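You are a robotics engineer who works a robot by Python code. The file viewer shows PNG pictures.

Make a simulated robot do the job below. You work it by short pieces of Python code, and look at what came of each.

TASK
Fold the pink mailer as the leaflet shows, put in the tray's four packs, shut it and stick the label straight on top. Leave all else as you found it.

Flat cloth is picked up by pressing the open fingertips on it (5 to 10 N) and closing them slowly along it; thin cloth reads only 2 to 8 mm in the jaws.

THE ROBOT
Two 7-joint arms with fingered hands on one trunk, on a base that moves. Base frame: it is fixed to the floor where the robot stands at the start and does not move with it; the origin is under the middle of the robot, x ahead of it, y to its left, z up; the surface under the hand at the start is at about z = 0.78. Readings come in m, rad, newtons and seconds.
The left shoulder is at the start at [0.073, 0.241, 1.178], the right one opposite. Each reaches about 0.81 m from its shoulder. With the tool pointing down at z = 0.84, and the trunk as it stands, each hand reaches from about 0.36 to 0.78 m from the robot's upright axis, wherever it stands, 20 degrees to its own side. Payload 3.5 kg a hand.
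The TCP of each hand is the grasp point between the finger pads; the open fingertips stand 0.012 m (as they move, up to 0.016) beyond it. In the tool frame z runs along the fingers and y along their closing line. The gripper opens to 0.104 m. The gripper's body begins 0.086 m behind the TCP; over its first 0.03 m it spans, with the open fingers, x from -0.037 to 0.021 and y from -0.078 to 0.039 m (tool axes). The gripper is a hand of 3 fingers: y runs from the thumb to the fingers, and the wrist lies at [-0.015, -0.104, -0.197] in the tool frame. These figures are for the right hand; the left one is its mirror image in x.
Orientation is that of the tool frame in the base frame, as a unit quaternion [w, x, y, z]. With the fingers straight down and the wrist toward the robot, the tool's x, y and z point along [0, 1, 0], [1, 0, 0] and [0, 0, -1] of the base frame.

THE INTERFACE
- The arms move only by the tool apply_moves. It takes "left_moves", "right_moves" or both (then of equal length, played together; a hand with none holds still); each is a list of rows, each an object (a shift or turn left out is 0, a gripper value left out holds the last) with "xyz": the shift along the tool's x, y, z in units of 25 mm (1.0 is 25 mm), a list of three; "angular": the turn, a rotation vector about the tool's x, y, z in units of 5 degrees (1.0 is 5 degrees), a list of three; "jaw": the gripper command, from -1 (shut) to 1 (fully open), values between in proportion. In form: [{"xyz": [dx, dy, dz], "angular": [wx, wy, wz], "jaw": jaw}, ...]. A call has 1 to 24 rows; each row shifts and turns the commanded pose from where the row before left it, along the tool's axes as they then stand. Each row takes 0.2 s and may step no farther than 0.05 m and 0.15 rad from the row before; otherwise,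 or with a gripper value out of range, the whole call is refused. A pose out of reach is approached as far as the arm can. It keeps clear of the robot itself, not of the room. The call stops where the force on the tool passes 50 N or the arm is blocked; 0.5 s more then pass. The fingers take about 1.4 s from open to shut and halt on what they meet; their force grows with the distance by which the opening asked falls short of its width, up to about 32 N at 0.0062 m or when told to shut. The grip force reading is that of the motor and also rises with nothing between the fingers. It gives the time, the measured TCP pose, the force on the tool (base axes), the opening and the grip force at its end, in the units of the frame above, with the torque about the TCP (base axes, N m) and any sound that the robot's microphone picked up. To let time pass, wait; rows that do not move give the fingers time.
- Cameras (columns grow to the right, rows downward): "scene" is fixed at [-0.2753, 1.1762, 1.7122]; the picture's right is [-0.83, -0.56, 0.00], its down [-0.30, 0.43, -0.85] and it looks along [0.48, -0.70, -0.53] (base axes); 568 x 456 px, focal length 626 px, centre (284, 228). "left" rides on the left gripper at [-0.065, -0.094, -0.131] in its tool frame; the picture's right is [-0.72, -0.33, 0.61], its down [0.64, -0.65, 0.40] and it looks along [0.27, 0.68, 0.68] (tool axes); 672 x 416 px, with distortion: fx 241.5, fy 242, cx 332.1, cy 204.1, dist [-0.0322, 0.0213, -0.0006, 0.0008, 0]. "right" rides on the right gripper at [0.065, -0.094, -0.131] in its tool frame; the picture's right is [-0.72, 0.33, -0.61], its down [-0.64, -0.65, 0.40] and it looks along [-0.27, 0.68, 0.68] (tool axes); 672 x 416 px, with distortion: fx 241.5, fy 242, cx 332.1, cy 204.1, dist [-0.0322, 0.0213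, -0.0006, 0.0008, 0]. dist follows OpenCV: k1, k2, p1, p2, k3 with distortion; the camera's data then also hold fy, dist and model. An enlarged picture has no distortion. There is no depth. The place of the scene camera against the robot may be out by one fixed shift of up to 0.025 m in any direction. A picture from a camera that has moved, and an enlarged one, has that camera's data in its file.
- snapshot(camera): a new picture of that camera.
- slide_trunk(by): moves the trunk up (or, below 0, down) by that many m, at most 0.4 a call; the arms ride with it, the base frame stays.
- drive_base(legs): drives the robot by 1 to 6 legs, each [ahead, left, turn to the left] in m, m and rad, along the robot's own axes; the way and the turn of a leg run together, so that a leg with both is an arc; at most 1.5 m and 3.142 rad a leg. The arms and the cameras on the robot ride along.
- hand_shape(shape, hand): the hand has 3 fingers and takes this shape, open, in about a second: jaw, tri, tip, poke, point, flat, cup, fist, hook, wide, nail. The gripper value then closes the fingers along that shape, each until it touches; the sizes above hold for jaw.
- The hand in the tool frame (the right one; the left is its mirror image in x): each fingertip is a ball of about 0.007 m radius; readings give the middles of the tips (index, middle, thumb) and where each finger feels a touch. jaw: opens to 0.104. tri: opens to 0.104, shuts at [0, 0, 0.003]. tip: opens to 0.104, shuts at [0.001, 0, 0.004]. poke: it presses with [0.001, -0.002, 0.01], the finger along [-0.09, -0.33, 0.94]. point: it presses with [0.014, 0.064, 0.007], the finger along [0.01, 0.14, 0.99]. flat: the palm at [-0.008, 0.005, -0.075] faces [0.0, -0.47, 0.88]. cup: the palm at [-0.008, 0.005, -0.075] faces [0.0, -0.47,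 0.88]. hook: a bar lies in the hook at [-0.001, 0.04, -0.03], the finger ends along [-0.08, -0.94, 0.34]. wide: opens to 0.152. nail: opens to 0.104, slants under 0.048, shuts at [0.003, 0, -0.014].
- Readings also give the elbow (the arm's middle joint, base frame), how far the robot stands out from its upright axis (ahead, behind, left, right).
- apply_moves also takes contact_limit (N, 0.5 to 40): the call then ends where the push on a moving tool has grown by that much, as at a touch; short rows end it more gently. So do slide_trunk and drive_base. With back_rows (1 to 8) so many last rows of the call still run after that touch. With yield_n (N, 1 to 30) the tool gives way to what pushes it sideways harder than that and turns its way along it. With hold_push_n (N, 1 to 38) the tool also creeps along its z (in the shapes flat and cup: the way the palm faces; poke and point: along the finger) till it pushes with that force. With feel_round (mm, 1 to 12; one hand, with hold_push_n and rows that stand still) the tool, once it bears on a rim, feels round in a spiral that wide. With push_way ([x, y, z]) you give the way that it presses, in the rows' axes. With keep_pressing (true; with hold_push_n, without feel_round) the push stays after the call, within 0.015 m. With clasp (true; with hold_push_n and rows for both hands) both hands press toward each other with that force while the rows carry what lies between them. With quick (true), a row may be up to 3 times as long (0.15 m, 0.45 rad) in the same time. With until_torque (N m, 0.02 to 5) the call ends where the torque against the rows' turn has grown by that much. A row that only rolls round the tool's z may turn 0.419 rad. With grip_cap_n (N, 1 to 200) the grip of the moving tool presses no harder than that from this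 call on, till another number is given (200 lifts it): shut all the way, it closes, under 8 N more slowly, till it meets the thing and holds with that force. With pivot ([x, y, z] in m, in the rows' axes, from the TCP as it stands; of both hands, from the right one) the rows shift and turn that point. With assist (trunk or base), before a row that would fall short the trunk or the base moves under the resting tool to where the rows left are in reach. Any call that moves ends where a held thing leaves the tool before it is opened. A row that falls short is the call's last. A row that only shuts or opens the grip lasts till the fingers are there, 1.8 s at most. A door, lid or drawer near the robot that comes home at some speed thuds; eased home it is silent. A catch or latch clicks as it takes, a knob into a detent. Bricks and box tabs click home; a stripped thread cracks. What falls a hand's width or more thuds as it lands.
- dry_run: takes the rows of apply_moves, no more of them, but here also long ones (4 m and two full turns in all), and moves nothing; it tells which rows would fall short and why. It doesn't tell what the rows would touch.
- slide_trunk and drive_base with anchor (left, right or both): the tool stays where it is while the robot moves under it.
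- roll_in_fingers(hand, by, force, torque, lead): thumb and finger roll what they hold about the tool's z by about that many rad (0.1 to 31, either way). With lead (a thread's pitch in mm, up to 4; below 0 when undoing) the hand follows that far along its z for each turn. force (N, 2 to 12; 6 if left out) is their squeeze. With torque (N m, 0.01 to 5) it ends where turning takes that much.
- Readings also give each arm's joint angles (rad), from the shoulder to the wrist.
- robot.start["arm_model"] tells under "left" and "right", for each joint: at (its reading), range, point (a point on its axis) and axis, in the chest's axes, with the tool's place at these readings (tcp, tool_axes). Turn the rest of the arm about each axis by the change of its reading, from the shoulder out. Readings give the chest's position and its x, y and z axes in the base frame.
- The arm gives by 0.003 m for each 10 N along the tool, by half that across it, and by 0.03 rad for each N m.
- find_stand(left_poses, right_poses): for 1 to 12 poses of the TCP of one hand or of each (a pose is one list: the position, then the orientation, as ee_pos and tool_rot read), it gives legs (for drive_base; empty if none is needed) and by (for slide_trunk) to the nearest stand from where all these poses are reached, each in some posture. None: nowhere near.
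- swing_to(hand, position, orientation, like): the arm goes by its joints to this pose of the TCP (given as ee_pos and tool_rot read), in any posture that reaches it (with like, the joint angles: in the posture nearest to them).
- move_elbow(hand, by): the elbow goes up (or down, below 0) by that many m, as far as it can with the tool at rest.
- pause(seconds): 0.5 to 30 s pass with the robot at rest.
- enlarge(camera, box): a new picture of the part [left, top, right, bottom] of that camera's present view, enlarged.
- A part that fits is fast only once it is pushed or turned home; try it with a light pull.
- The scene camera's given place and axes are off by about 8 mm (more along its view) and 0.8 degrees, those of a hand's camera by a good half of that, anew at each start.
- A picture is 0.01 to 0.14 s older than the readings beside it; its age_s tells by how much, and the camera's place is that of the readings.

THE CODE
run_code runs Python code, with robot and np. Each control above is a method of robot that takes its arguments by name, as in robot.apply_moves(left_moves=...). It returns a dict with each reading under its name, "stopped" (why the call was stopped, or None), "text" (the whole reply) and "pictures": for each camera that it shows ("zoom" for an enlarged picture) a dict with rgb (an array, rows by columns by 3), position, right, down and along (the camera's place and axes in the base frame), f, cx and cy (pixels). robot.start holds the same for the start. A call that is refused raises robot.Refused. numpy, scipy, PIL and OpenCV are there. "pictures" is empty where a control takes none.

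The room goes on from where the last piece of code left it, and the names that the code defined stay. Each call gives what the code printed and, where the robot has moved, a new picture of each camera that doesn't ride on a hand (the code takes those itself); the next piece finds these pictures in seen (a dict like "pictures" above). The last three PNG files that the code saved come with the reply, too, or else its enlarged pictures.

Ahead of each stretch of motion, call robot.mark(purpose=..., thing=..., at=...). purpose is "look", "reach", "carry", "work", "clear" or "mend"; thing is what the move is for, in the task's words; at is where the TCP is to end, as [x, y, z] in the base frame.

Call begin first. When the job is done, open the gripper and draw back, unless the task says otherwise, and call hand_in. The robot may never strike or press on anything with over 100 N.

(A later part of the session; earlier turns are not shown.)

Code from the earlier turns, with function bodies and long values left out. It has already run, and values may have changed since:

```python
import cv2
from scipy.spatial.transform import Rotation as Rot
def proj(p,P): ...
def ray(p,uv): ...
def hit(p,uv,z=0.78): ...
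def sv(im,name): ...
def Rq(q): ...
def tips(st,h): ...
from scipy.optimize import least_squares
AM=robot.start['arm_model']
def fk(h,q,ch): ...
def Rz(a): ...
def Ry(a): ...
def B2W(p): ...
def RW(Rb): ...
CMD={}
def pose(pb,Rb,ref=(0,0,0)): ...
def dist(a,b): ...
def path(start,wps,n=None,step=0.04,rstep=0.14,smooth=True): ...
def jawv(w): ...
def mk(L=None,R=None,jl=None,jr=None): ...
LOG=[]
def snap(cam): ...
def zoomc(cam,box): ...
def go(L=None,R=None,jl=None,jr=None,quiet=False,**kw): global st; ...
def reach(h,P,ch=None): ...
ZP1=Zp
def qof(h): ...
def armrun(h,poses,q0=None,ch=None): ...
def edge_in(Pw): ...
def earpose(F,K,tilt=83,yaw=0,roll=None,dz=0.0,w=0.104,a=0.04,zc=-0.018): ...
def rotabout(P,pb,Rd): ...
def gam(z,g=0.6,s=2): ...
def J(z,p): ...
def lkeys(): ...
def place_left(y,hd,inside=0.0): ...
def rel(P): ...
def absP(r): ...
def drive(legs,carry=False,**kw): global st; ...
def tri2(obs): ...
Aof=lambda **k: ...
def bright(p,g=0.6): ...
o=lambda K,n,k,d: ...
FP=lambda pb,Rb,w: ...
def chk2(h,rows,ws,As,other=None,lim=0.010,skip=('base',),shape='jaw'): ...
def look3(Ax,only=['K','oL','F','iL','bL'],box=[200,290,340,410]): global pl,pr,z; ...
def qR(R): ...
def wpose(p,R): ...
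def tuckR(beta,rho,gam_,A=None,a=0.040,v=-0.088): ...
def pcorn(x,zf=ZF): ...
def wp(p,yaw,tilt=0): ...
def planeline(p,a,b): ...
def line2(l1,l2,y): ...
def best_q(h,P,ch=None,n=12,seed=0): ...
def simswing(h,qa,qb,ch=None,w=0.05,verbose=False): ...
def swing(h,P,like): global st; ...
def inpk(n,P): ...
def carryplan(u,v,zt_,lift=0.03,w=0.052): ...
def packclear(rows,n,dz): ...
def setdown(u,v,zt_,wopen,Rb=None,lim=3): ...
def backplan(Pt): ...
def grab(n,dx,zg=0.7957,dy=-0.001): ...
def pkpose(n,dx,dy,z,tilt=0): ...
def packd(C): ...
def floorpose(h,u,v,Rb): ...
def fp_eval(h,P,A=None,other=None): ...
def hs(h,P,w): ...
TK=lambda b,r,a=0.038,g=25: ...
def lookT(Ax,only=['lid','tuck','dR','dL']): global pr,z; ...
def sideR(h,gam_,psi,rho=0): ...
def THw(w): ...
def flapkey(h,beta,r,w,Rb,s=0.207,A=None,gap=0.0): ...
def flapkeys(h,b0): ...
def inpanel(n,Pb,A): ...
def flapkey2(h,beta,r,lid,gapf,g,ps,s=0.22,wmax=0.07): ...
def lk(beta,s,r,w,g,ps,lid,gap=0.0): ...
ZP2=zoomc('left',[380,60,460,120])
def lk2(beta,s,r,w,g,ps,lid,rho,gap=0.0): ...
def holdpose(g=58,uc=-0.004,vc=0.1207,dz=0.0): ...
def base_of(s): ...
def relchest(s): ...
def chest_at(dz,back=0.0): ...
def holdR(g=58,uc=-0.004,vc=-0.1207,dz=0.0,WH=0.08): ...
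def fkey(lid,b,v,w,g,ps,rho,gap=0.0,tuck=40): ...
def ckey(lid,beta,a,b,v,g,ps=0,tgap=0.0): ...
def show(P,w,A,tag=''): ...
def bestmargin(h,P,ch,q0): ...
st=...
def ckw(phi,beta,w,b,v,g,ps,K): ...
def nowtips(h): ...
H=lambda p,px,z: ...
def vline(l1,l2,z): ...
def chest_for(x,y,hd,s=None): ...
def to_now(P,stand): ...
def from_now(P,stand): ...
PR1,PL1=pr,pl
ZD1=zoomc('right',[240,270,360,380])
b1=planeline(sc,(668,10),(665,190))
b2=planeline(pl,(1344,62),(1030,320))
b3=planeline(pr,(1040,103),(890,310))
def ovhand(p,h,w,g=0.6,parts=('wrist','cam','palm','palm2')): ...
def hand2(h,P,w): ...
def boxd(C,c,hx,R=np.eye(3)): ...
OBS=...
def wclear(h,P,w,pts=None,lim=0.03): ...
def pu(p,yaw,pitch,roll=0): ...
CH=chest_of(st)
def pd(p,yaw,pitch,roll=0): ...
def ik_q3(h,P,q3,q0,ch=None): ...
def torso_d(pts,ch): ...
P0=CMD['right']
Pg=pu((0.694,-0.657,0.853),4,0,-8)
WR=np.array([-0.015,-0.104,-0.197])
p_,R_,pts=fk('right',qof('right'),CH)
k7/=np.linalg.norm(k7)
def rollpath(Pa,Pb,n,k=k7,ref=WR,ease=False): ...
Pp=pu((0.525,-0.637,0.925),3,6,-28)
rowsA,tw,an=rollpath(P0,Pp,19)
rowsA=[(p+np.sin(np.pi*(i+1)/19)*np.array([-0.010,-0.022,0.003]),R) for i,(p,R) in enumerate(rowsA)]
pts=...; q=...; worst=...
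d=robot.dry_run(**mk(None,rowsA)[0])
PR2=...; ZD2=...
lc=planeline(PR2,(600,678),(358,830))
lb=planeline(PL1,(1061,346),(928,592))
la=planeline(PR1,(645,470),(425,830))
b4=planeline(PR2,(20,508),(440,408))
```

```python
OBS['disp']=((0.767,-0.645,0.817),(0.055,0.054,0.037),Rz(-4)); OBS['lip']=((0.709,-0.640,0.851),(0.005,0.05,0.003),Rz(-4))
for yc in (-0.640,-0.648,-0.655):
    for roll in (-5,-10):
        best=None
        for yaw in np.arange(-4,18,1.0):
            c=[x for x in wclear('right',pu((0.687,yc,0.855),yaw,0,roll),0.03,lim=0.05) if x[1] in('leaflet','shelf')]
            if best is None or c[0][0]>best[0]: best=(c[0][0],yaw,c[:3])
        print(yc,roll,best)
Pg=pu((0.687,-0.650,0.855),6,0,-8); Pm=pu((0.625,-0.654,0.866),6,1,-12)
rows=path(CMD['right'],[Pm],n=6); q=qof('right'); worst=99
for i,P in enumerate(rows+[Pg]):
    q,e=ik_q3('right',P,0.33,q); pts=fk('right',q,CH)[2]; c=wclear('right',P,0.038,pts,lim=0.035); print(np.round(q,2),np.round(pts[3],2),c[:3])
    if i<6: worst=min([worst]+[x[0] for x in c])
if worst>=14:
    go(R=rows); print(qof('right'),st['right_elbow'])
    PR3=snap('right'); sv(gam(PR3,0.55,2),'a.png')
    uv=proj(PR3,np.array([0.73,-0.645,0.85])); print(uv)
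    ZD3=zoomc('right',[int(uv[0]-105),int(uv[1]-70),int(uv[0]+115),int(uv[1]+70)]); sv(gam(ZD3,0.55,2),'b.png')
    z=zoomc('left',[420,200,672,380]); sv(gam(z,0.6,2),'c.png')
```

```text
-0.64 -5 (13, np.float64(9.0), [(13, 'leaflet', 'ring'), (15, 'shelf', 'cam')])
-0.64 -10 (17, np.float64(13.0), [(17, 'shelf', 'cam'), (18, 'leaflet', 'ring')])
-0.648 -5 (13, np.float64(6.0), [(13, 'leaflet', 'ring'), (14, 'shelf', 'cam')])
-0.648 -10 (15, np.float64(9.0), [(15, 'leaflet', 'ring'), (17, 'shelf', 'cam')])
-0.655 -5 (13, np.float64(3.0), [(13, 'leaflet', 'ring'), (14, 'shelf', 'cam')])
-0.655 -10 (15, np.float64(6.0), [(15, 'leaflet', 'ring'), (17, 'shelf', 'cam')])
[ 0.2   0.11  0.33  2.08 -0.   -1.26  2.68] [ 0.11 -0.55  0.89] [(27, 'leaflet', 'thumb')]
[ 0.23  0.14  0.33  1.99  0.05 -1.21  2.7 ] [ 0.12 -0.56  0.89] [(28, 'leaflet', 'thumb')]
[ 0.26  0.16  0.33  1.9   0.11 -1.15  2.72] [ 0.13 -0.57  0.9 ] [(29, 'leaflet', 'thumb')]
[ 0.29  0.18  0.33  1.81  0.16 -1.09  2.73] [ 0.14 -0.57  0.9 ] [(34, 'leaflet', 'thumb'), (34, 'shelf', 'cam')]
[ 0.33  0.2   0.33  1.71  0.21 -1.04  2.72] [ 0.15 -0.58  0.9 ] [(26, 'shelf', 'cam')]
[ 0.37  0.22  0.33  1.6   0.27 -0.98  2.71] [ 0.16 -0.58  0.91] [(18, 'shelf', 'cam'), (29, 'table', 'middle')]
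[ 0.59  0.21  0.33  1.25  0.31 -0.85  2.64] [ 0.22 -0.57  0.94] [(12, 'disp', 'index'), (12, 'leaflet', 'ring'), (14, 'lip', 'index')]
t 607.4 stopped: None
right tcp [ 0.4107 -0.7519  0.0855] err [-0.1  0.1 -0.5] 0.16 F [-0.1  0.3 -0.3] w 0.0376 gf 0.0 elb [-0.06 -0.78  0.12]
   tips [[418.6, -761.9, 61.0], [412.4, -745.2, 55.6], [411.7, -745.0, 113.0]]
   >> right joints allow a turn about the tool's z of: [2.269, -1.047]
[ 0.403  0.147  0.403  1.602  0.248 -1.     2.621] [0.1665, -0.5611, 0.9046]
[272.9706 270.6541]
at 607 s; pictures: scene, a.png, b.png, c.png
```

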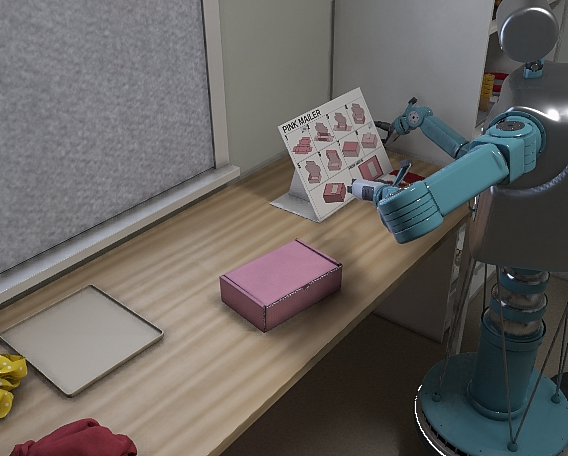

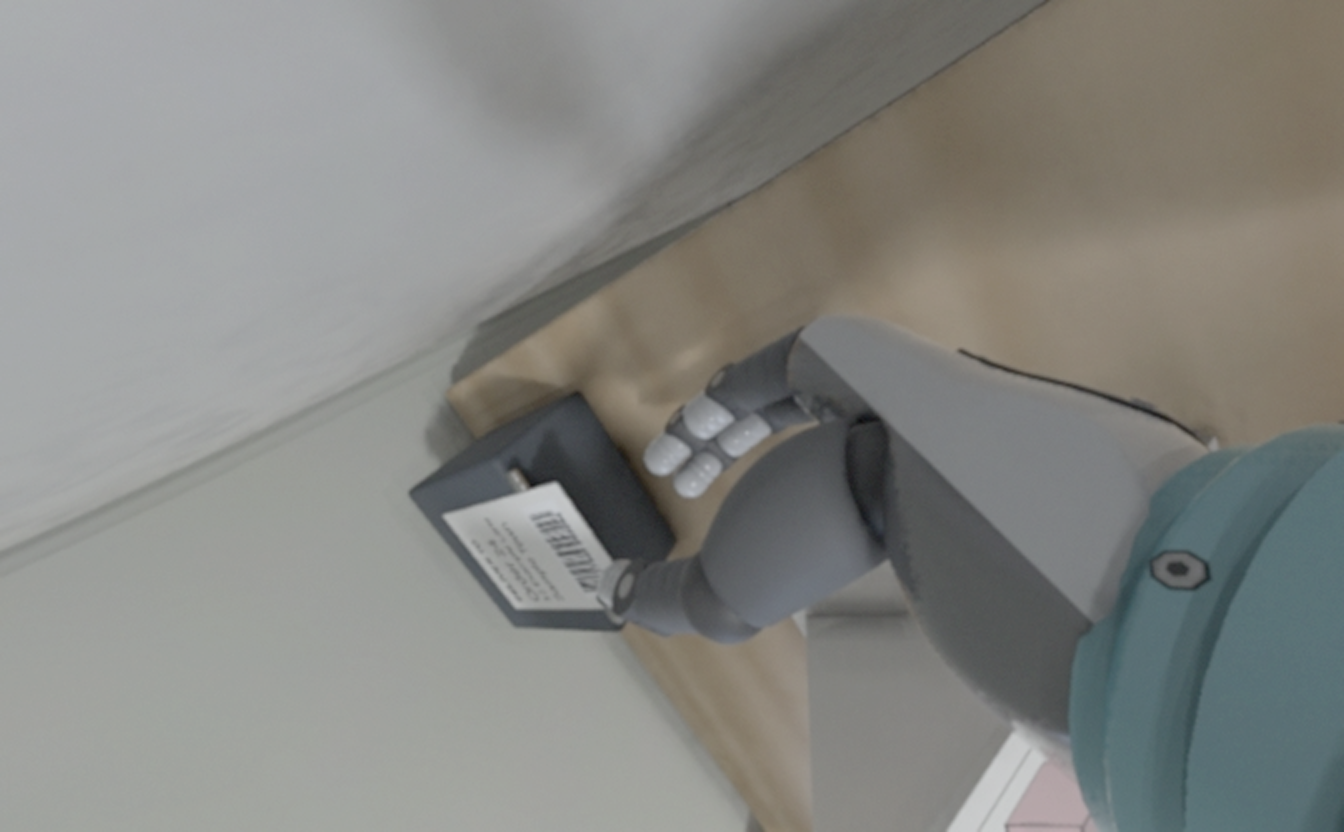

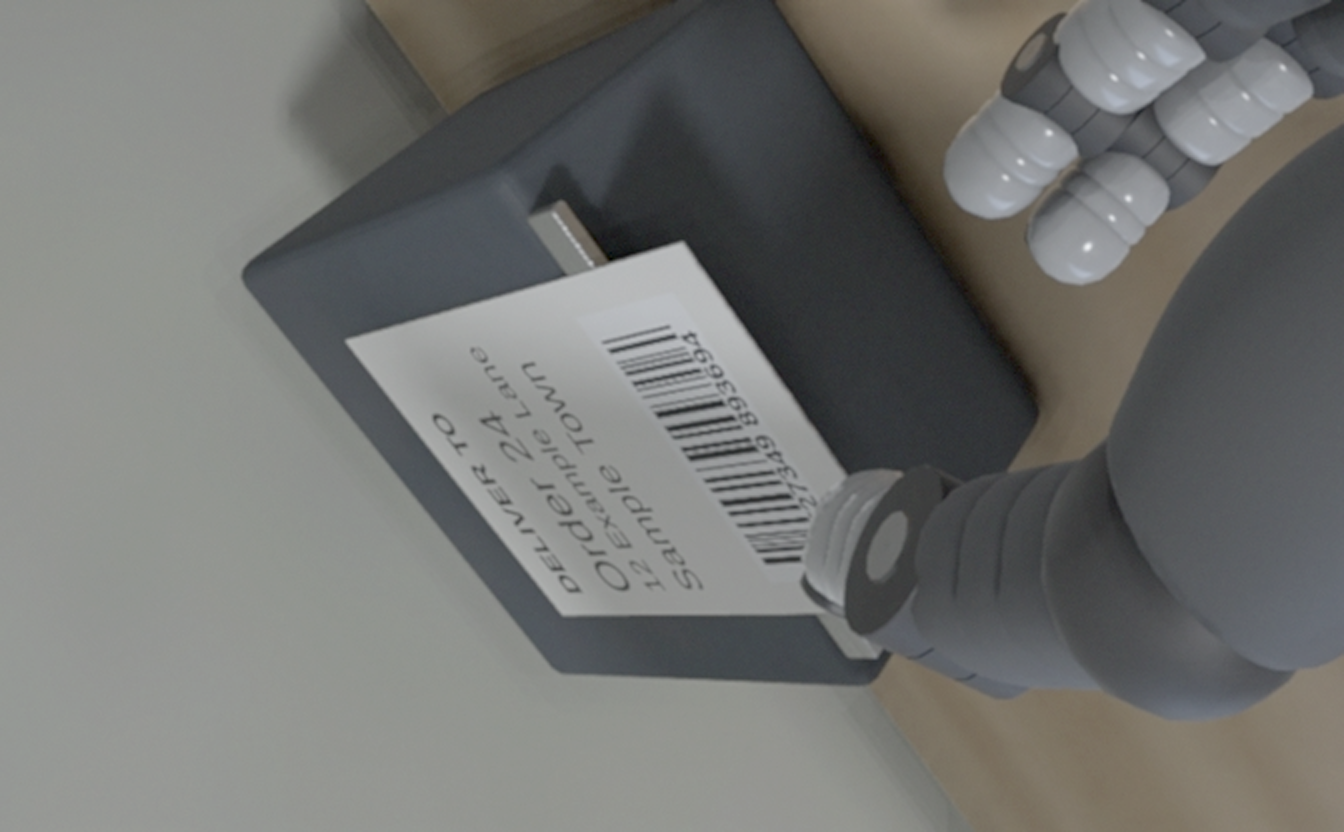

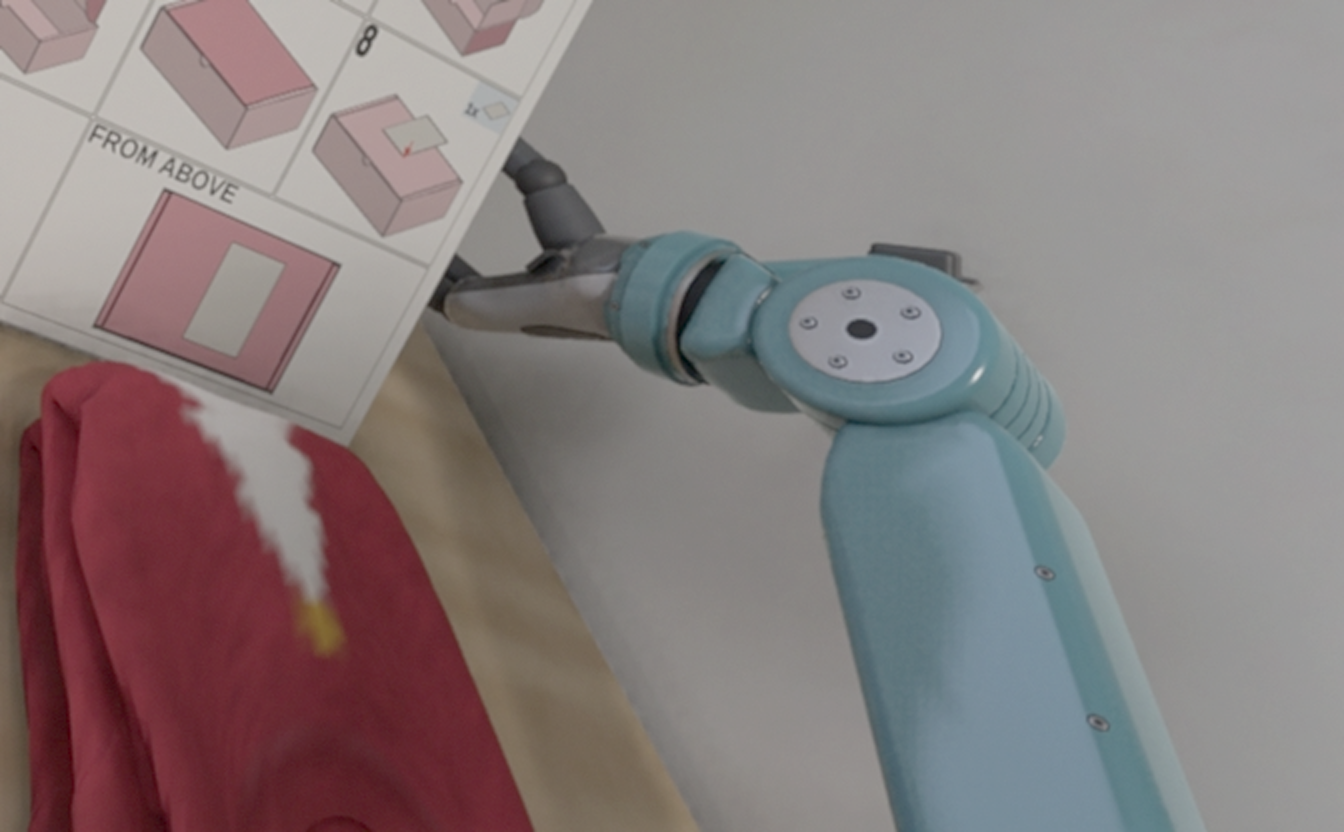

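```python
NR,e=tri2([(ZD2,(741,244)),(ZD1,(731,393)),(ZD3,(683,241))]); print('NR',NR,e,tri2([(ZD2,(741,244)),(ZD3,(683,241))]))
print('FR',tri2([(ZD2,(438,361)),(ZD3,(346,340))]),'FL',tri2([(ZD2,(567,683)),(ZD3,(563,615))]))
print('lip',tri2([(ZD2,(653,211)),(ZD3,(562,201)),(ZD1,(755,385))]))
for z_ in (0.853,0.856): print(z_,H(ZD3,(683,241),z_),H(ZD3,(845,475),z_),H(ZD3,(346,340),z_),H(ZD3,(563,615),z_),'lip',H(ZD3,(562,201),z_-0.002),H(ZD3,(607,262),z_-0.002))
print(2*proj(ZD3,tips(st,'right')))
print('table edge',H(PR3,(450,388),0.78),H(PR3,(760,185),0.78),H(PR3,(1045,3),0.78),'shelf foot',H(PR3,(477,324),0.0),H(PR3,(700,222),0.0), np.round(PR3['position'],3))
```

```text
NR [ 0.6762 -0.6763  0.8563] [1.6, 2.1, 1.5] (array([ 0.6813, -0.6751,  0.8536]), [0.9, 0.9])
FR (array([ 0.7934, -0.6835,  0.856 ]), [0.9, 0.9]) FL (array([ 0.8008, -0.6071,  0.8556]), [0.7, 0.7])
lip (array([ 0.6978, -0.6895,  0.8555]), [1.4, 1.2, 1.3])
0.853 [ 0.684 -0.675  0.853] [ 0.688 -0.627  0.853] [ 0.803 -0.683  0.853] [ 0.809 -0.605  0.853] lip [ 0.707 -0.689  0.851] [ 0.708 -0.676  0.851]
0.856 [ 0.679 -0.676  0.856] [ 0.683 -0.629  0.856] [ 0.795 -0.684  0.856] [ 0.802 -0.607  0.856] lip [ 0.702 -0.689  0.854] [ 0.703 -0.677  0.854]
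[[ 990.0051  153.0986]
 [1085.7301  226.4819]
 [ 881.8774  531.5264]]
table edge [ 0.829 -0.749  0.78 ] [ 0.563 -0.73   0.78 ] [ 0.474 -0.723  0.78 ] shelf foot [ 1.786 -0.965 -0.   ] [ 0.968 -0.795 -0.   ] [ 0.497 -0.717  0.977]
at 607 s; pictures: none, as the robot has not moved
```

```python
Pg=pu((0.687,-0.650,0.855),6.5,0,-8)
pre=pu((0.655,-0.653,0.857),6.5,0,-10)
rows=path(CMD['right'],[pre,Pg],n=6)
for P in rows: print(wclear('right',P,0.034,lim=0.02))
go(R=rows,jr=[jawv(w) for w in (0.04,0.04,0.035,0.03,0.03,0.03)],contact_limit=4); print(qof('right'),st['right_elbow'],st['right_touch'])
ZD4=zoomc('right',[200,190,420,340]); sv(gam(ZD4,0.55,2),'b.png')
```

```text
[(17, 'shelf', 'cam')]
[(16, 'shelf', 'cam')]
[(15, 'shelf', 'cam')]
[(16, 'shelf', 'cam')]
[(16, 'leaflet', 'ring'), (17, 'shelf', 'cam'), (19, 'lip', 'index'), (20, 'table', 'middle')]
[(12, 'disp', 'index'), (12, 'lip', 'index'), (13, 'leaflet', 'ring'), (17, 'shelf', 'cam'), (19, 'table', 'middle')]
t 610.4 stopped: None
right tcp [ 0.4697 -0.7331  0.0747] err [-0.2 -0.3 -0.3] 0.41 F [0.5 0.2 1.2] w 0.0293 gf 0.1 elb [-0.01 -0.76  0.15]
   tips [[476.8, -740.5, 54.3], [471.4, -724.9, 51.1], [471.6, -728.3, 97.7]]
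   >> right joints allow a turn about the tool's z of: [1.396, -0.873]
Traceback (most recent call last):
  File "code347", line 5, in <module>
    go(R=rows,jr=[jawv(w) for w in (0.04,0.04,0.035,0.03,0.03,0.03)],contact_limit=4); print(qof('right'),st['right_elbow'],st['right_touch'])
                                                                                                                            ~~^^^^^^^^^^^^^^^
KeyError: 'right_touch'
at 610 s; pictures: scene
```

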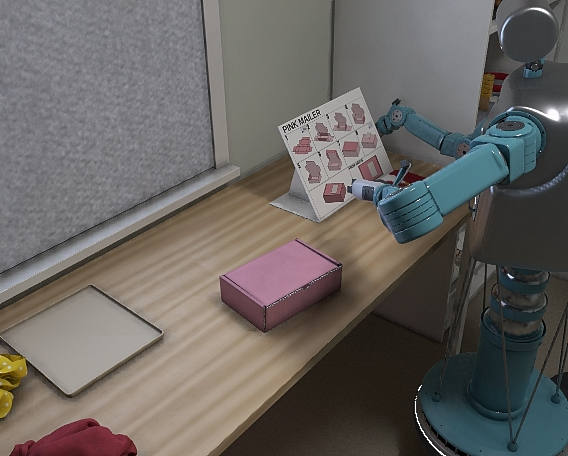

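```python
print(qof('right'),st['right_elbow'])
ZD4=zoomc('right',[200,190,420,340]); im=gam(ZD4,0.55,2).copy()
T=tips(st,'right'); print(np.round(T,4))
for t in (T[0],T[1],T[2]):
    uv=2*proj(ZD4,np.array([t[0],t[1],0.855])); cv2.circle(im,tuple(int(x) for x in uv),6,(255,0,0),2)
sv(im,'b.png')
```

```text
[ 0.602  0.192  0.37   1.253  0.307 -0.86   2.583] [0.2181, -0.5632, 0.9334]
[[ 0.6917 -0.6592  0.8343]
 [ 0.6903 -0.6427  0.8311]
 [ 0.6897 -0.6461  0.8777]]
at 610 s; pictures: b.png
```

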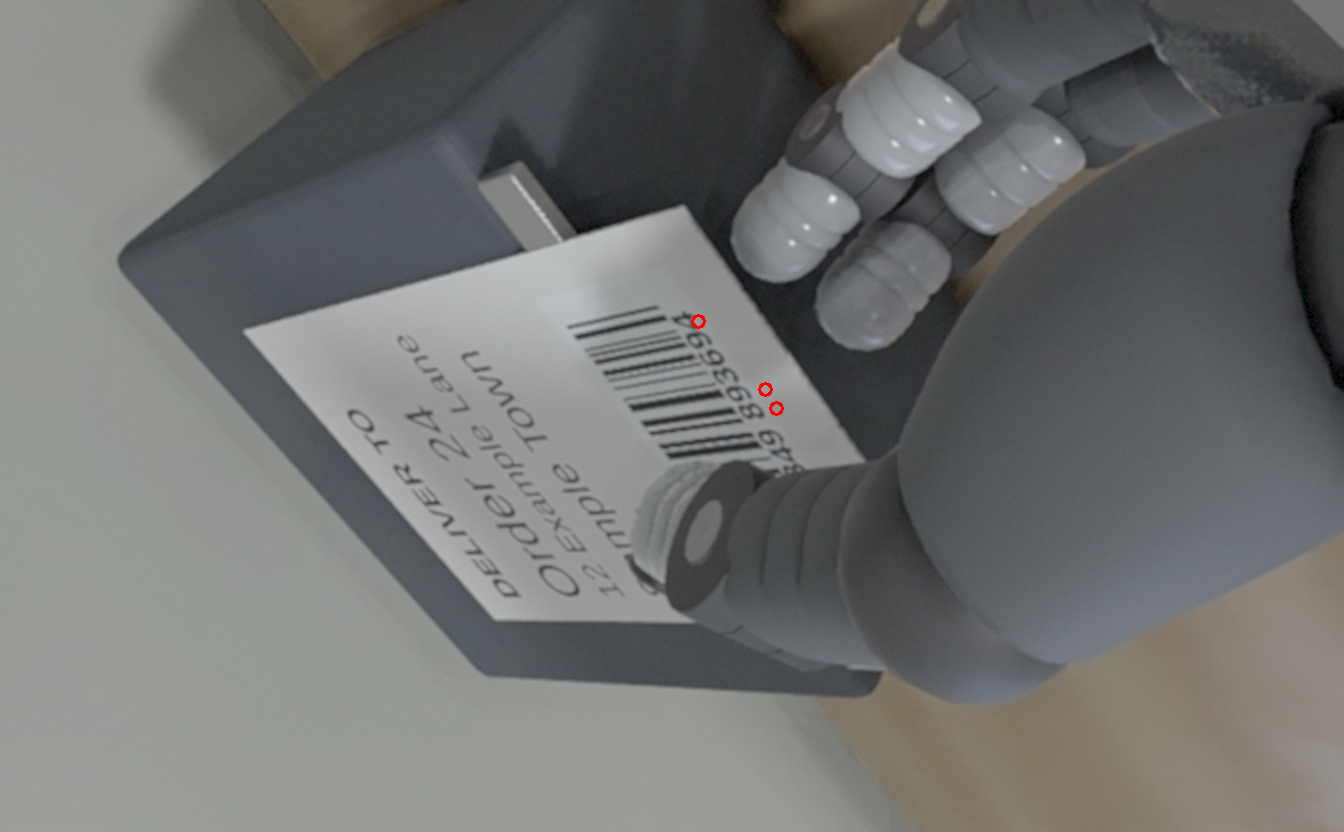

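```python
go(R=[CMD['right']]*3,jr=[-1,-1,-1],grip_cap_n=12)
ZD5=zoomc('right',[200,190,420,340]); sv(gam(ZD5,0.55,2),'b.png')
print(np.round(tips(st,'right'),4), st['right_ft_force'])
```

```text
t 612.5 stopped: None
right tcp [ 0.4691 -0.7324  0.0744] err [-0.8  0.4 -0.6] 0.25 F [ 3.4 -1.1  2. ] w 0.0 gf 10.1 elb [-0.01 -0.76  0.15]
   tips [[475.6, -737.9, 73.1], [468.8, -722.1, 68.0], [471.2, -730.6, 80.7]]
   >> left_mean force: [-0.17, 0.17, 0.01]
   >> right_mean force: [-0.07, -0.48, 0.47]
   >> right_touch: [[0.0026, -0.0006, 0.0046], [-0.01, -0.001, 0.003], [-0.0006, -0.0012, 0.0023]]
   >> right joints allow a turn about the tool's z of: [1.396, -0.873]
[[ 0.6912 -0.6563  0.8531]
 [ 0.6886 -0.6394  0.848 ]
 [ 0.6888 -0.6482  0.8607]] [3.0, -1.9, 2.0]
at 613 s; pictures: scene, b.png
```

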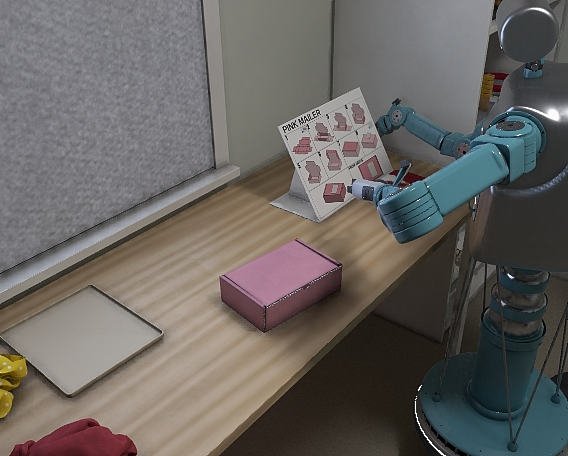

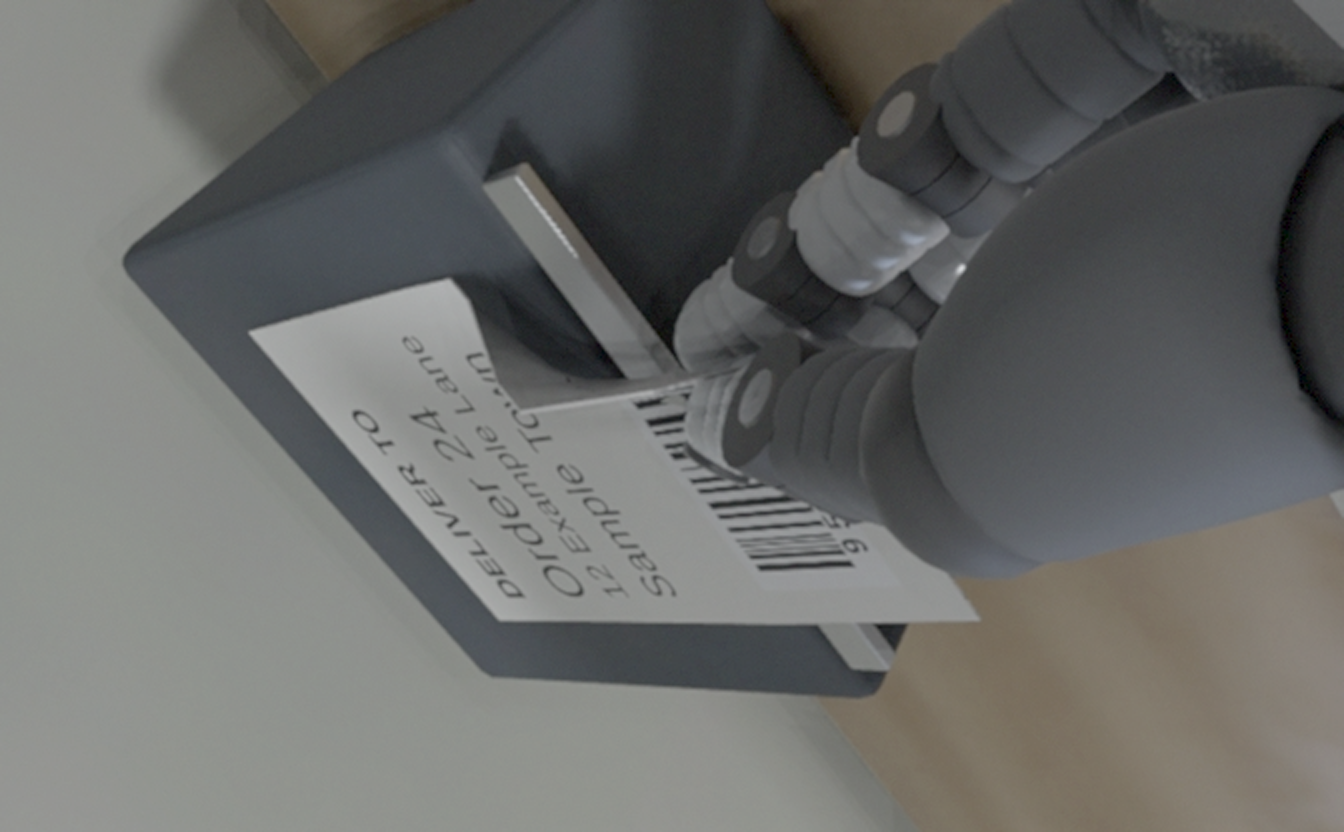

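```python
p0=CMD['right'][0]; rows=[]
for i in range(1,9):
    t=i/8; rows.append(pu(p0+np.array([0.028*t,-0.002*t,0.078*t]),6.5,12*t,-8))
for P in rows[1::2]: print(wclear('right',P,0.0,lim=0.02),reach('right',P))
rr=armrun('right',rows); print([round(r['m'],2) for r in rr],np.round(rr[-1]['q'],2))
robot.mark(purpose='work',thing='label, peeled off its dispenser',at=rows[-1][0].tolist())
go(R=rows,contact_limit=6); print(qof('right'),st['right_elbow'])
ZD6=zoomc('right',[150,130,450,350]); sv(gam(ZD6,0.55,2),'b.png')
```

```text
[(6, 'lip', 'index'), (12, 'disp', 'index'), (13, 'leaflet', 'ring'), (18, 'shelf', 'cam')] 0.503
[(13, 'leaflet', 'ring'), (16, 'lip', 'middle'), (20, 'shelf', 'cam')] 0.504
[(13, 'leaflet', 'ring')] 0.507
[(13, 'leaflet', 'ring')] 0.513
[np.float64(0.4), np.float64(0.38), np.float64(0.36), np.float64(0.34), np.float64(0.33), np.float64(0.32), np.float64(0.31), np.float64(0.3)] [ 0.88  0.26  0.29  1.19  0.16 -1.26  2.7 ]
t 616.4 stopped: None
right tcp [ 0.4976 -0.7275  0.1531] err [0.  0.3 0.1] 0.15 F [-0.4 -0.5 -0.3] w 0.0 gf 12.0 elb [ 0.06 -0.76  0.21]
   tips [[503.1, -731.3, 151.3], [495.6, -717.4, 146.4], [499.7, -724.9, 157.5]]
   >> right_touch: [[0.003, 0.0, 0.004], [-0.0096, -0.0003, 0.0016], [-0.0014, 0.0003, 0.0035]]
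   >> right joints allow a turn about the tool's z of: [1.745, -2.094]
[ 0.881  0.26   0.286  1.197  0.161 -1.264  2.705] [0.2829, -0.5758, 0.9923]
at 616 s; pictures: scene, b.png
```

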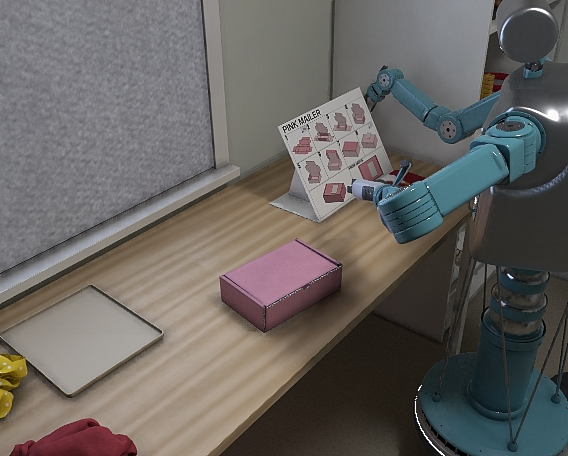

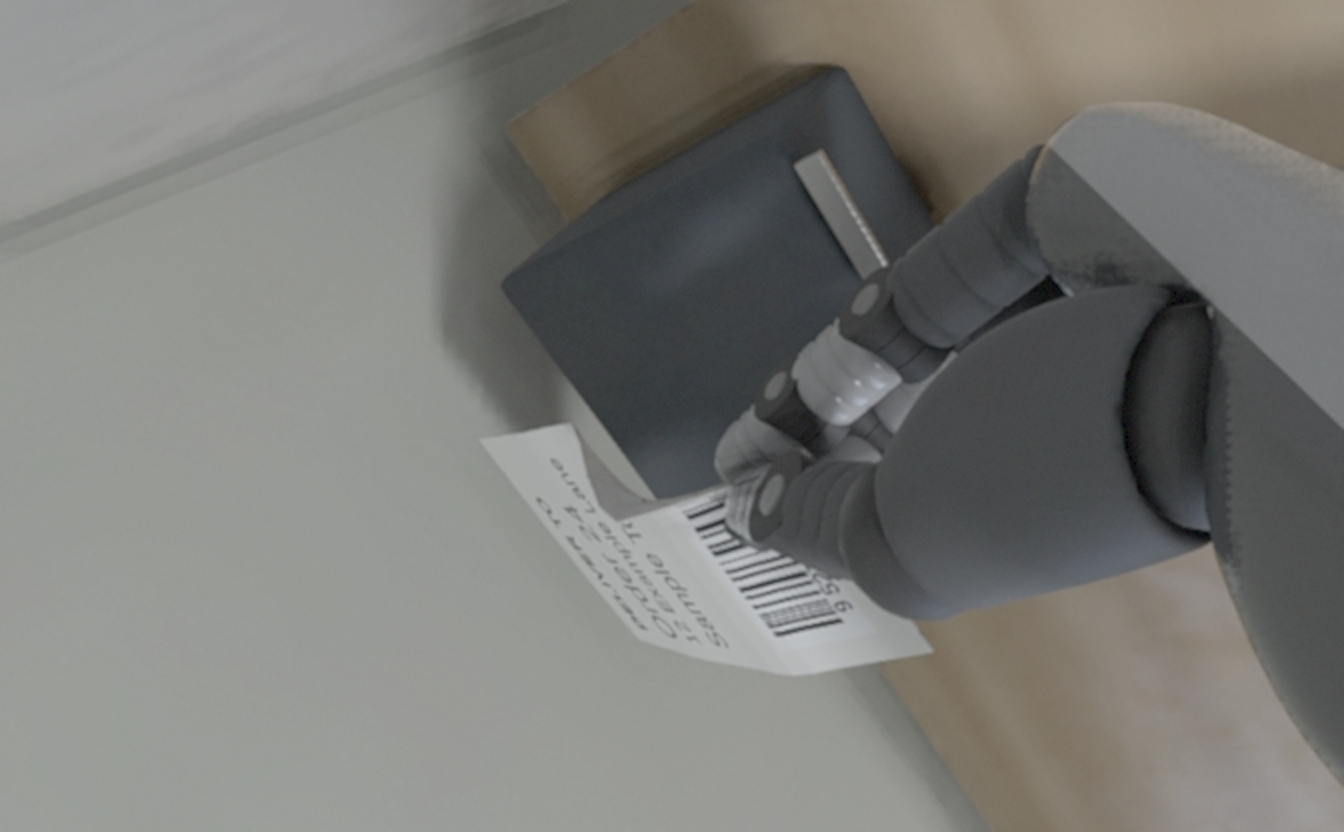

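```python
print('disp BR',H(ZD6,(843,67),0.78),'lip',H(ZD6,(821,150),0.854),'back corner',H(ZD6,(502,286),0.853),'before',H(ZD4,(118,262),0.853),H(ZD4,(523,163),0.854))
Pc=(np.array(st['right_ee_pos']),Rq(st['right_tool_rot']))
pin=tips(st,'right')[2]+Pc[1]@np.array([0,0.0075,0])
def at_dist(p,px,c,dd):
    o,d=ray(p,np.array(px)/2); b=d@(o-c); disc=b*b-((o-c)@(o-c)-dd*dd); return [np.round(o+d*(-b+s*np.sqrt(max(disc,0))),3).tolist() for s in (-1,1)]
print('pin',np.round(pin,3))
print('NL',at_dist(ZD6,(932,652),pin,0.0505),'FL',at_dist(ZD6,(640,637),pin,0.1195),'FR',at_dist(ZD6,(480,439),pin,0.111),'NR',at_dist(ZD6,(620,519),pin,0.0285))
```

```text
disp BR [ 0.712 -0.698  0.78 ] lip [ 0.702 -0.69   0.854] back corner [ 0.818 -0.706  0.853] before [ 0.82  -0.706  0.853] [ 0.701 -0.689  0.854]
pin [ 0.716 -0.651  0.93 ]
NL [[0.686, -0.63, 0.965], [0.71, -0.601, 0.933]] FL [[0.658, -0.694, 1.025], [0.82, -0.601, 0.899]] FR [[0.671, -0.709, 1.013], [0.819, -0.678, 0.896]] NR [[0.738, -0.664, 0.948], [0.738, -0.664, 0.948]]
at 616 s; pictures: none, as the robot has not moved
```

```python
LC=np.array([[0.71,-0.601,0.933],[0.82,-0.601,0.899],[0.819,-0.678,0.896],[0.728,-0.672,0.95]]); LCt=(LC-Pc[0])@Pc[1]; print(np.round(LCt,3))
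def labpts(P):
    c=P[0]+LCt@P[1].T; return np.concatenate([np.linspace(c[i],c[(i+1)%4],8) for i in range(4)])
def labclear(P): 
    C=labpts(P); return sorted((int(boxd(C,*o).min()*1000),k) for k,o in OBS.items())[:2]
Pout=pu((0.545,-0.660,0.945),0,10,-14)
rows=path(CMD['right'],[pu((0.665,-0.655,0.94),5.5,12,-9),Pout],n=8); q=qof('right')
for P in rows:
    q,e=ik_q3('right',P,0.33,q); pts=fk('right',q,CH)[2]; print(np.round(q,2),np.round(pts[3],2),torso_d(pts,CH),wclear('right',P,0.0,pts,lim=0.025),labclear(P))
qout=q.copy()
x0,y0,h0=st['robot x, y, heading']; SA=(x0-0.14,y0+0.010,np.degrees(h0))
for t in (0.33,0.66,1): 
    S=(x0-0.14*t,y0+0.010*t,np.degrees(h0)); P=from_now(Pout,S); print(np.round(S,3),wclear('right',P,0,lim=0.03),labclear(P))
# placing stands
def placeP(yaw=6.5,pit=14,z=0.112,roll=-8): 
    P=pu((0,0,0),yaw,pit,roll); return (B2W(np.array([-0.05,-0.012,z])),RW(P[1]))
for ub,vb,hd in ((-0.635,0.12,-30),(-0.62,0.20,-30),(-0.60,0.16,-22),(-0.58,0.2,-38),(-0.66,0.16,-35)):
    b=B2W(np.array([ub,vb,0])); S=(b[0],b[1],hd); ch=chest_for(*S); P=placeP(); q=qout.copy(); out=[]
    for q3 in (0.3,0.6,0.9):
        q,e=ik_q3('right',P,q3,q,ch); pts=fk('right',q,ch)[2]; out.append((np.round(q,2).tolist(),torso_d(pts,ch)))
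    PL=pose((0.035,0.0,0.085),sideR('left',35,25,10))
    print(np.round(S,3),'R',reach('right',P,ch),'L',reach('left',PL,ch),bestmargin('left',PL,ch,qof('left'))[:2]); print('    ',out)
```

```text
[[-0.05  -0.007  0.001]
 [-0.039  0.005  0.115]
 [ 0.035  0.021  0.106]
 [ 0.024 -0.016  0.007]]
[ 0.81  0.23  0.33  1.33  0.14 -1.33  2.69] [ 0.27 -0.57  0.98] 0.058 [(22, 'shelf', 'cam'), (24, 'leaflet', 'ring')] [(44, 'disp'), (69, 'lip')]
[ 0.74  0.24  0.33  1.46  0.15 -1.39  2.71] [ 0.25 -0.57  0.96] 0.057 [(20, 'shelf', 'cam')] [(48, 'disp'), (66, 'lip')]
[ 0.67  0.24  0.33  1.58  0.16 -1.43  2.74] [ 0.24 -0.58  0.95] 0.056 [(20, 'shelf', 'cam')] [(50, 'disp'), (61, 'lip')]
[ 0.6   0.24  0.33  1.69  0.16 -1.46  2.77] [ 0.22 -0.58  0.94] 0.056 [(21, 'shelf', 'cam')] [(52, 'disp'), (52, 'leaflet')]
[ 0.53  0.25  0.33  1.79  0.16 -1.49  2.8 ] [ 0.2  -0.58  0.93] 0.057 [(22, 'shelf', 'cam')] [(34, 'leaflet'), (53, 'disp')]
[ 0.46  0.25  0.33  1.89  0.16 -1.51  2.83] [ 0.18 -0.59  0.92] 0.058 [(23, 'shelf', 'cam')] [(18, 'leaflet'), (55, 'lip')]
[ 0.39  0.26  0.33  1.99  0.17 -1.53  2.87] [ 0.17 -0.59  0.91] 0.06 [(24, 'shelf', 'cam')] [(12, 'leaflet'), (62, 'lip')]
[ 0.31  0.28  0.33  2.07  0.17 -1.54  2.91] [ 0.15 -0.6   0.91] 0.062 [(25, 'shelf', 'cam')] [(15, 'leaflet'), (61, 'shelf')]
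[-0.091 -0.286  7.391] [(24, 'shelf', 'cam')] [(18, 'leaflet'), (60, 'shelf')]
[-0.138 -0.283  7.391] [(24, 'shelf', 'cam')] [(19, 'leaflet'), (60, 'shelf')]
[-0.185 -0.28   7.391] [(23, 'shelf', 'cam')] [(32, 'leaflet'), (59, 'shelf')]
[ -0.173   0.449 -30.   ] R 0.456 L 0.488 (0.13, array([ 0.68,  0.16, -0.7 ,  1.36,  2.73,  0.73, -1.18]))
     [([0.48, -0.99, 0.3, 1.54, -0.74, -1.01, 2.46], -0.105), ([0.62, -1.14, 0.6, 1.54, -0.81, -0.89, 2.31], -0.106), ([0.82, -1.22, 0.9, 1.54, -0.85, -0.8, 2.21], -0.105)]
[ -0.139   0.523 -30.   ] R 0.427 L 0.52 (0.29, array([ 0.77, -0.04, -0.78,  1.14,  2.57,  0.76, -1.03]))
     [([0.5, -0.82, 0.3, 1.7, -0.52, -1.2, 2.34], -0.092), ([0.64, -1.0, 0.6, 1.7, -0.61, -1.08, 2.14], -0.093), ([0.83, -1.1, 0.9, 1.7, -0.66, -0.99, 2.0], -0.091)]
[ -0.129   0.479 -22.   ] R 0.383 L 0.514 (0.23, array([ 0.76, -0.06, -0.88,  1.18,  2.63,  0.74, -1.07]))
     [([0.36, -0.9, 0.3, 1.91, -0.56, -1.18, 2.32], -0.11), ([0.52, -1.08, 0.6, 1.91, -0.61, -1.05, 2.11], -0.108), ([0.74, -1.18, 0.9, 1.91, -0.63, -0.97, 1.97], -0.104)]
[ -0.1     0.513 -38.   ] R 0.422 L 0.465 (0.32, array([ 0.56,  0.1 , -0.69,  1.49,  2.54,  0.92, -1.09]))
     [([-0.93, -2.73, 0.3, 1.72, 0.33, -0.41, -0.48], -0.022), ([-1.09, -3.05, 0.6, 1.72, 0.65, -0.6, -1.2], 0.014), ([-1.3, -3.28, 0.9, 1.72, 0.7, -0.81, -1.6], 0.049)]
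[ -0.187   0.494 -35.   ] R 0.49 L 0.507 (0.19, array([ 0.7 ,  0.09, -0.58,  1.24,  2.67,  0.69, -1.2 ]))
     [([0.64, -0.87, 0.3, 1.34, -0.65, -1.05, 2.52], -0.082), ([0.75, -1.01, 0.6, 1.34, -0.76, -0.94, 2.37], -0.086), ([0.91, -1.09, 0.9, 1.34, -0.84, -0.85, 2.25], -0.086)]
at 616 s; pictures: none, as the robot has not moved
```

```python
def bestR(P,ch,q0,h='right'):
    rg=np.array(AM[h]['range'])
    def f(q):
        pp,RR,pts=fk(h,q,ch); m=np.minimum(q-rg[:,0],rg[:,1]-q)
        C=np.r_[np.linspace(pts[3],pts[5],8),np.linspace(pts[2],pts[3],6)[2:]]; td=boxd(C,ch[0]+ch[1]@np.array([0,0,-0.15]),(0.125,0.175,0.22),ch[1]).min()-0.055
        return np.r_[pp-P[0],0.2*Rot.from_matrix(RR@P[1].T).as_rotvec(),0.006*np.maximum(0.6-m,0)**2,0.04*max(0.06-td,0),0.0002*(q-q0)]
    s=least_squares(f,np.clip(q0,rg[:,0]+.01,rg[:,1]-.01),bounds=(rg[:,0],rg[:,1]),max_nfev=60); q=s.x; pts=fk(h,q,ch)[2]
    return round(float(np.minimum(q-rg[:,0],rg[:,1]-q).min()),2),torso_d(pts,ch),np.round(q,2),round(float(np.linalg.norm(s.fun[:3])),4)
P=placeP(pit=12,z=0.112); qg=np.array([0.7,0.1,0.3,1.3,0.1,-1.1,2.6])
for hd in (-25,-35,-45):
    for us,vs in ((-0.62,-0.02),(-0.62,0.06),(-0.60,0.14),(-0.68,0.0),(-0.67,0.08)):
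        shw=B2W(np.array([us,vs,0])); b=shw-Rz(hd)@np.array([0.074,-0.2375,0]); S=(b[0],b[1],hd); ch=chest_for(*S)
        PL=pose((0.035,0.0,0.085),sideR('left',35,15,10))
        print(hd,us,vs,np.round(S[:2],3),'edge',round(float(edge_in(b)),2),'R',reach('right',P,ch),*bestR(P,ch,qg),'L',reach('left',PL,ch))
```

```text
-25 -0.62 -0.02 [-0.16   0.556] edge -0.41 R 0.428 0.0 -0.006 [ 0.53 -0.08 -0.23  1.69 -0.03 -1.36  3.  ] 0.0001 L 0.572
-25 -0.62 0.06 [-0.14   0.634] edge -0.4 R 0.432 0.1 0.022 [ 0.55  0.07 -0.11  1.67  0.15 -1.35  2.91] 0.0 L 0.62
-25 -0.6 0.14 [-0.101  0.707] edge -0.37 R 0.432 0.23 0.045 [ 0.53  0.2   0.03  1.67  0.32 -1.35  2.77] 0.0 L 0.662
-25 -0.68 0.0 [-0.213  0.591] edge -0.47 R 0.484 0.02 0.0 [ 0.72 -0.07 -0.2   1.38  0.02 -1.24  2.99] 0.0001 L 0.627
-25 -0.67 0.08 [-0.184  0.666] edge -0.45 R 0.481 0.13 0.026 [ 0.72  0.08 -0.12  1.4   0.19 -1.24  2.87] 0.0 L 0.667
-35 -0.62 -0.02 [-0.117  0.547] edge -0.37 R 0.428 0.0 -0.023 [ 0.51 -0.14 -0.39  1.69 -0.03 -1.36  3.  ] 0.0001 L 0.504
-35 -0.62 0.06 [-0.098  0.624] edge -0.36 R 0.432 0.06 0.013 [ 0.57  0.03 -0.3   1.67  0.17 -1.34  2.94] 0.0 L 0.555
-35 -0.6 0.14 [-0.059  0.697] edge -0.32 R 0.433 0.19 0.039 [ 0.57  0.17 -0.18  1.67  0.35 -1.33  2.82] 0.0 L 0.602
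-35 -0.68 0.0 [-0.171  0.581] edge -0.43 R 0.484 0.0 -0.016 [ 0.71 -0.15 -0.36  1.38  0.03 -1.24  3.  ] 0.0001 L 0.557
-35 -0.67 0.08 [-0.141  0.656] edge -0.4 R 0.482 0.08 0.016 [ 0.74  0.03 -0.32  1.4   0.23 -1.23  2.92] 0.0 L 0.599
-45 -0.62 -0.02 [-0.077  0.53 ] edge -0.33 R 0.429 0.0 -0.04 [ 0.49 -0.2  -0.55  1.69 -0.03 -1.36  3.  ] 0.0001 L 0.436
-45 -0.62 0.06 [-0.058  0.608] edge -0.32 R 0.432 0.04 0.002 [ 0.58 -0.02 -0.49  1.67  0.19 -1.34  2.97] 0.0001 L 0.488
-45 -0.6 0.14 [-0.019  0.68 ] edge -0.28 R 0.433 0.14 0.031 [ 0.61  0.14 -0.38  1.67  0.38 -1.32  2.86] 0.0 L 0.538
-45 -0.68 0.0 [-0.131  0.564] edge -0.38 R 0.485 0.0 -0.034 [ 0.69 -0.24 -0.51  1.38  0.04 -1.24  3.  ] 0.0001 L 0.485
-45 -0.67 0.08 [-0.101  0.639] edge -0.36 R 0.482 0.04 0.004 [ 0.76 -0.03 -0.51  1.39  0.26 -1.22  2.97] 0.0001 L 0.53
at 616 s; pictures: none, as the robot has not moved
```

```python
def placeP(yaw=5,pit=14,z=0.116,roll=-10): 
    P=pu((0,0,0),yaw,pit,roll); return (B2W(np.array([-0.048,-0.012,z])),RW(P[1]))
P=placeP(); ql=qof('left'); print(ql)
def chest_for2(x,y,hd,dz):
    p0,R0=relchest(LOG[49]); p1,R1=relchest(st); t=dz/(p0[2]-p1[2]); a0=np.degrees(np.arcsin(-R0[2,0])); a1=np.degrees(np.arcsin(-R1[2,0]))
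    return Rz(hd)@(p1+(p0-p1)*t)+np.array([x,y,0]),Rz(hd)@Ry(a1+(a0-a1)*t)
for dz in (0,-0.07):
  for hd in (-38,-45,-52):
    for us,vs in ((-0.58,0.14),(-0.56,0.19),(-0.61,0.18)):
        shw=B2W(np.array([us,vs,0])); b=shw-Rz(hd)@np.array([0.074,-0.2375,0]); S=(b[0],b[1],hd); ch=chest_for2(*S,dz)
        PL=pose((0.045,0.0,0.085),sideR('left',24,10,0))
        print(dz,hd,us,vs,np.round(S[:2],3),'edge',round(float(edge_in(b)),2),'R',reach('right',P,ch),*bestR(P,ch,qg)[:3],'L',reach('left',PL,ch),*bestmargin('left',PL,ch,np.array([1.0,0.3,-1.0,1.2,1.6,0.5,0.0]))[:2])
```

```text
[ 1.548  1.213 -2.093  2.417  2.602  0.497  0.012]
0 -38 -0.58 0.14 [-0.027  0.688] edge -0.29 R 0.416 0.16 0.035 [ 0.55  0.16 -0.23  1.75  0.3  -1.41  2.84] L 0.572 0.16 [ 1.01 -0.24 -0.97  0.59  2.49  0.43 -0.48]
0 -38 -0.56 0.19 [0.005 0.731] edge -0.26 R 0.418 0.26 0.049 [ 0.53  0.23 -0.12  1.74  0.4  -1.41  2.74] L 0.6 0.0 [ 1.17 -0.4  -1.45  0.3   2.67  0.42 -0.11]
0 -38 -0.61 0.18 [-0.046  0.734] edge -0.31 R 0.457 0.22 0.043 [ 0.67  0.2  -0.23  1.54  0.38 -1.33  2.79] L 0.617 0.0 [ 1.17 -0.4  -0.91  0.2   2.29  0.27 -0.26]
0 -45 -0.58 0.14 [0.001 0.675] edge -0.26 R 0.417 0.14 0.03 [ 0.57  0.13 -0.37  1.75  0.32 -1.4   2.86] L 0.527 0.28 [ 0.78 -0.03 -0.83  1.09  2.58  0.64 -0.74]
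0 -45 -0.56 0.19 [0.033 0.719] edge -0.23 R 0.418 0.23 0.045 [ 0.57  0.22 -0.27  1.74  0.42 -1.39  2.77] L 0.556 0.22 [ 0.91 -0.18 -0.95  0.81  2.49  0.63 -0.52]
0 -45 -0.61 0.18 [-0.018  0.722] edge -0.29 R 0.457 0.18 0.037 [ 0.71  0.17 -0.38  1.54  0.41 -1.31  2.82] L 0.571 0.22 [ 1.   -0.18 -0.88  0.61  2.46  0.47 -0.48]
0 -52 -0.58 0.14 [0.027 0.66 ] edge -0.24 R 0.417 0.11 0.023 [ 0.6   0.1  -0.5   1.75  0.33 -1.39  2.89] L 0.481 0.3 [ 0.6   0.1  -0.72  1.4   2.57  0.77 -0.82]
0 -52 -0.56 0.19 [0.059 0.703] edge -0.21 R 0.419 0.2 0.04 [ 0.6   0.2  -0.42  1.74  0.45 -1.38  2.8 ] L 0.512 0.37 [ 0.72 -0.02 -0.82  1.2   2.49  0.8  -0.68]
0 -52 -0.61 0.18 [0.008 0.706] edge -0.26 R 0.457 0.15 0.031 [ 0.74  0.13 -0.52  1.54  0.43 -1.29  2.86] L 0.524 0.32 [ 0.75  0.   -0.72  1.11  2.54  0.67 -0.75]
-0.07 -38 -0.58 0.14 [-0.027  0.688] edge -0.29 R 0.374 0.13 0.033 [ 0.68  0.13 -0.19  1.95  0.3  -1.67  2.87] L 0.525 0.09 [ 0.93 -0.17 -0.76  1.1   2.77  0.69 -1.04]
-0.07 -38 -0.56 0.19 [0.005 0.731] edge -0.26 R 0.376 0.22 0.047 [ 0.66  0.21 -0.07  1.94  0.41 -1.67  2.78] L 0.555 0.08 [ 1.05 -0.32 -0.85  0.83  2.65  0.65 -0.83]
-0.07 -38 -0.61 0.18 [-0.046  0.734] edge -0.31 R 0.416 0.2 0.041 [ 0.78  0.17 -0.16  1.75  0.36 -1.59  2.81] L 0.572 0.06 [ 1.15 -0.34 -0.7   0.59  2.64  0.47 -0.88]
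-0.07 -45 -0.58 0.14 [0.001 0.675] edge -0.26 R 0.375 0.1 0.026 [ 0.7   0.1  -0.33  1.95  0.32 -1.66  2.9 ] L 0.477 0.13 [ 0.77 -0.04 -0.69  1.43  2.74  0.84 -1.08]
-0.07 -45 -0.56 0.19 [0.033 0.719] edge -0.23 R 0.376 0.18 0.042 [ 0.69  0.19 -0.22  1.94  0.43 -1.65  2.82] L 0.509 0.21 [ 0.88 -0.15 -0.79  1.22  2.65  0.84 -0.93]
-0.07 -45 -0.61 0.18 [-0.018  0.722] edge -0.29 R 0.417 0.15 0.035 [ 0.81  0.13 -0.3   1.75  0.39 -1.57  2.85] L 0.523 0.15 [ 0.92 -0.14 -0.67  1.11  2.71  0.72 -1.03]
-0.07 -52 -0.58 0.14 [0.027 0.66 ] edge -0.24 R 0.376 0.07 0.019 [ 0.72  0.06 -0.46  1.94  0.33 -1.65  2.93] L 0.428 0.17 [ 0.61  0.07 -0.62  1.69  2.69  0.96 -1.1 ]
-0.07 -52 -0.56 0.19 [0.059 0.703] edge -0.21 R 0.377 0.15 0.036 [ 0.72  0.16 -0.36  1.94  0.45 -1.64  2.85] L 0.461 0.25 [ 0.72 -0.03 -0.72  1.52  2.61  0.98 -0.98]
-0.07 -52 -0.61 0.18 [0.008 0.706] edge -0.26 R 0.417 0.12 0.028 [ 0.83  0.09 -0.44  1.75  0.41 -1.56  2.88] L 0.473 0.17 [ 0.74 -0.01 -0.59  1.45  2.69  0.87 -1.09]
at 616 s; pictures: none, as the robot has not moved
```

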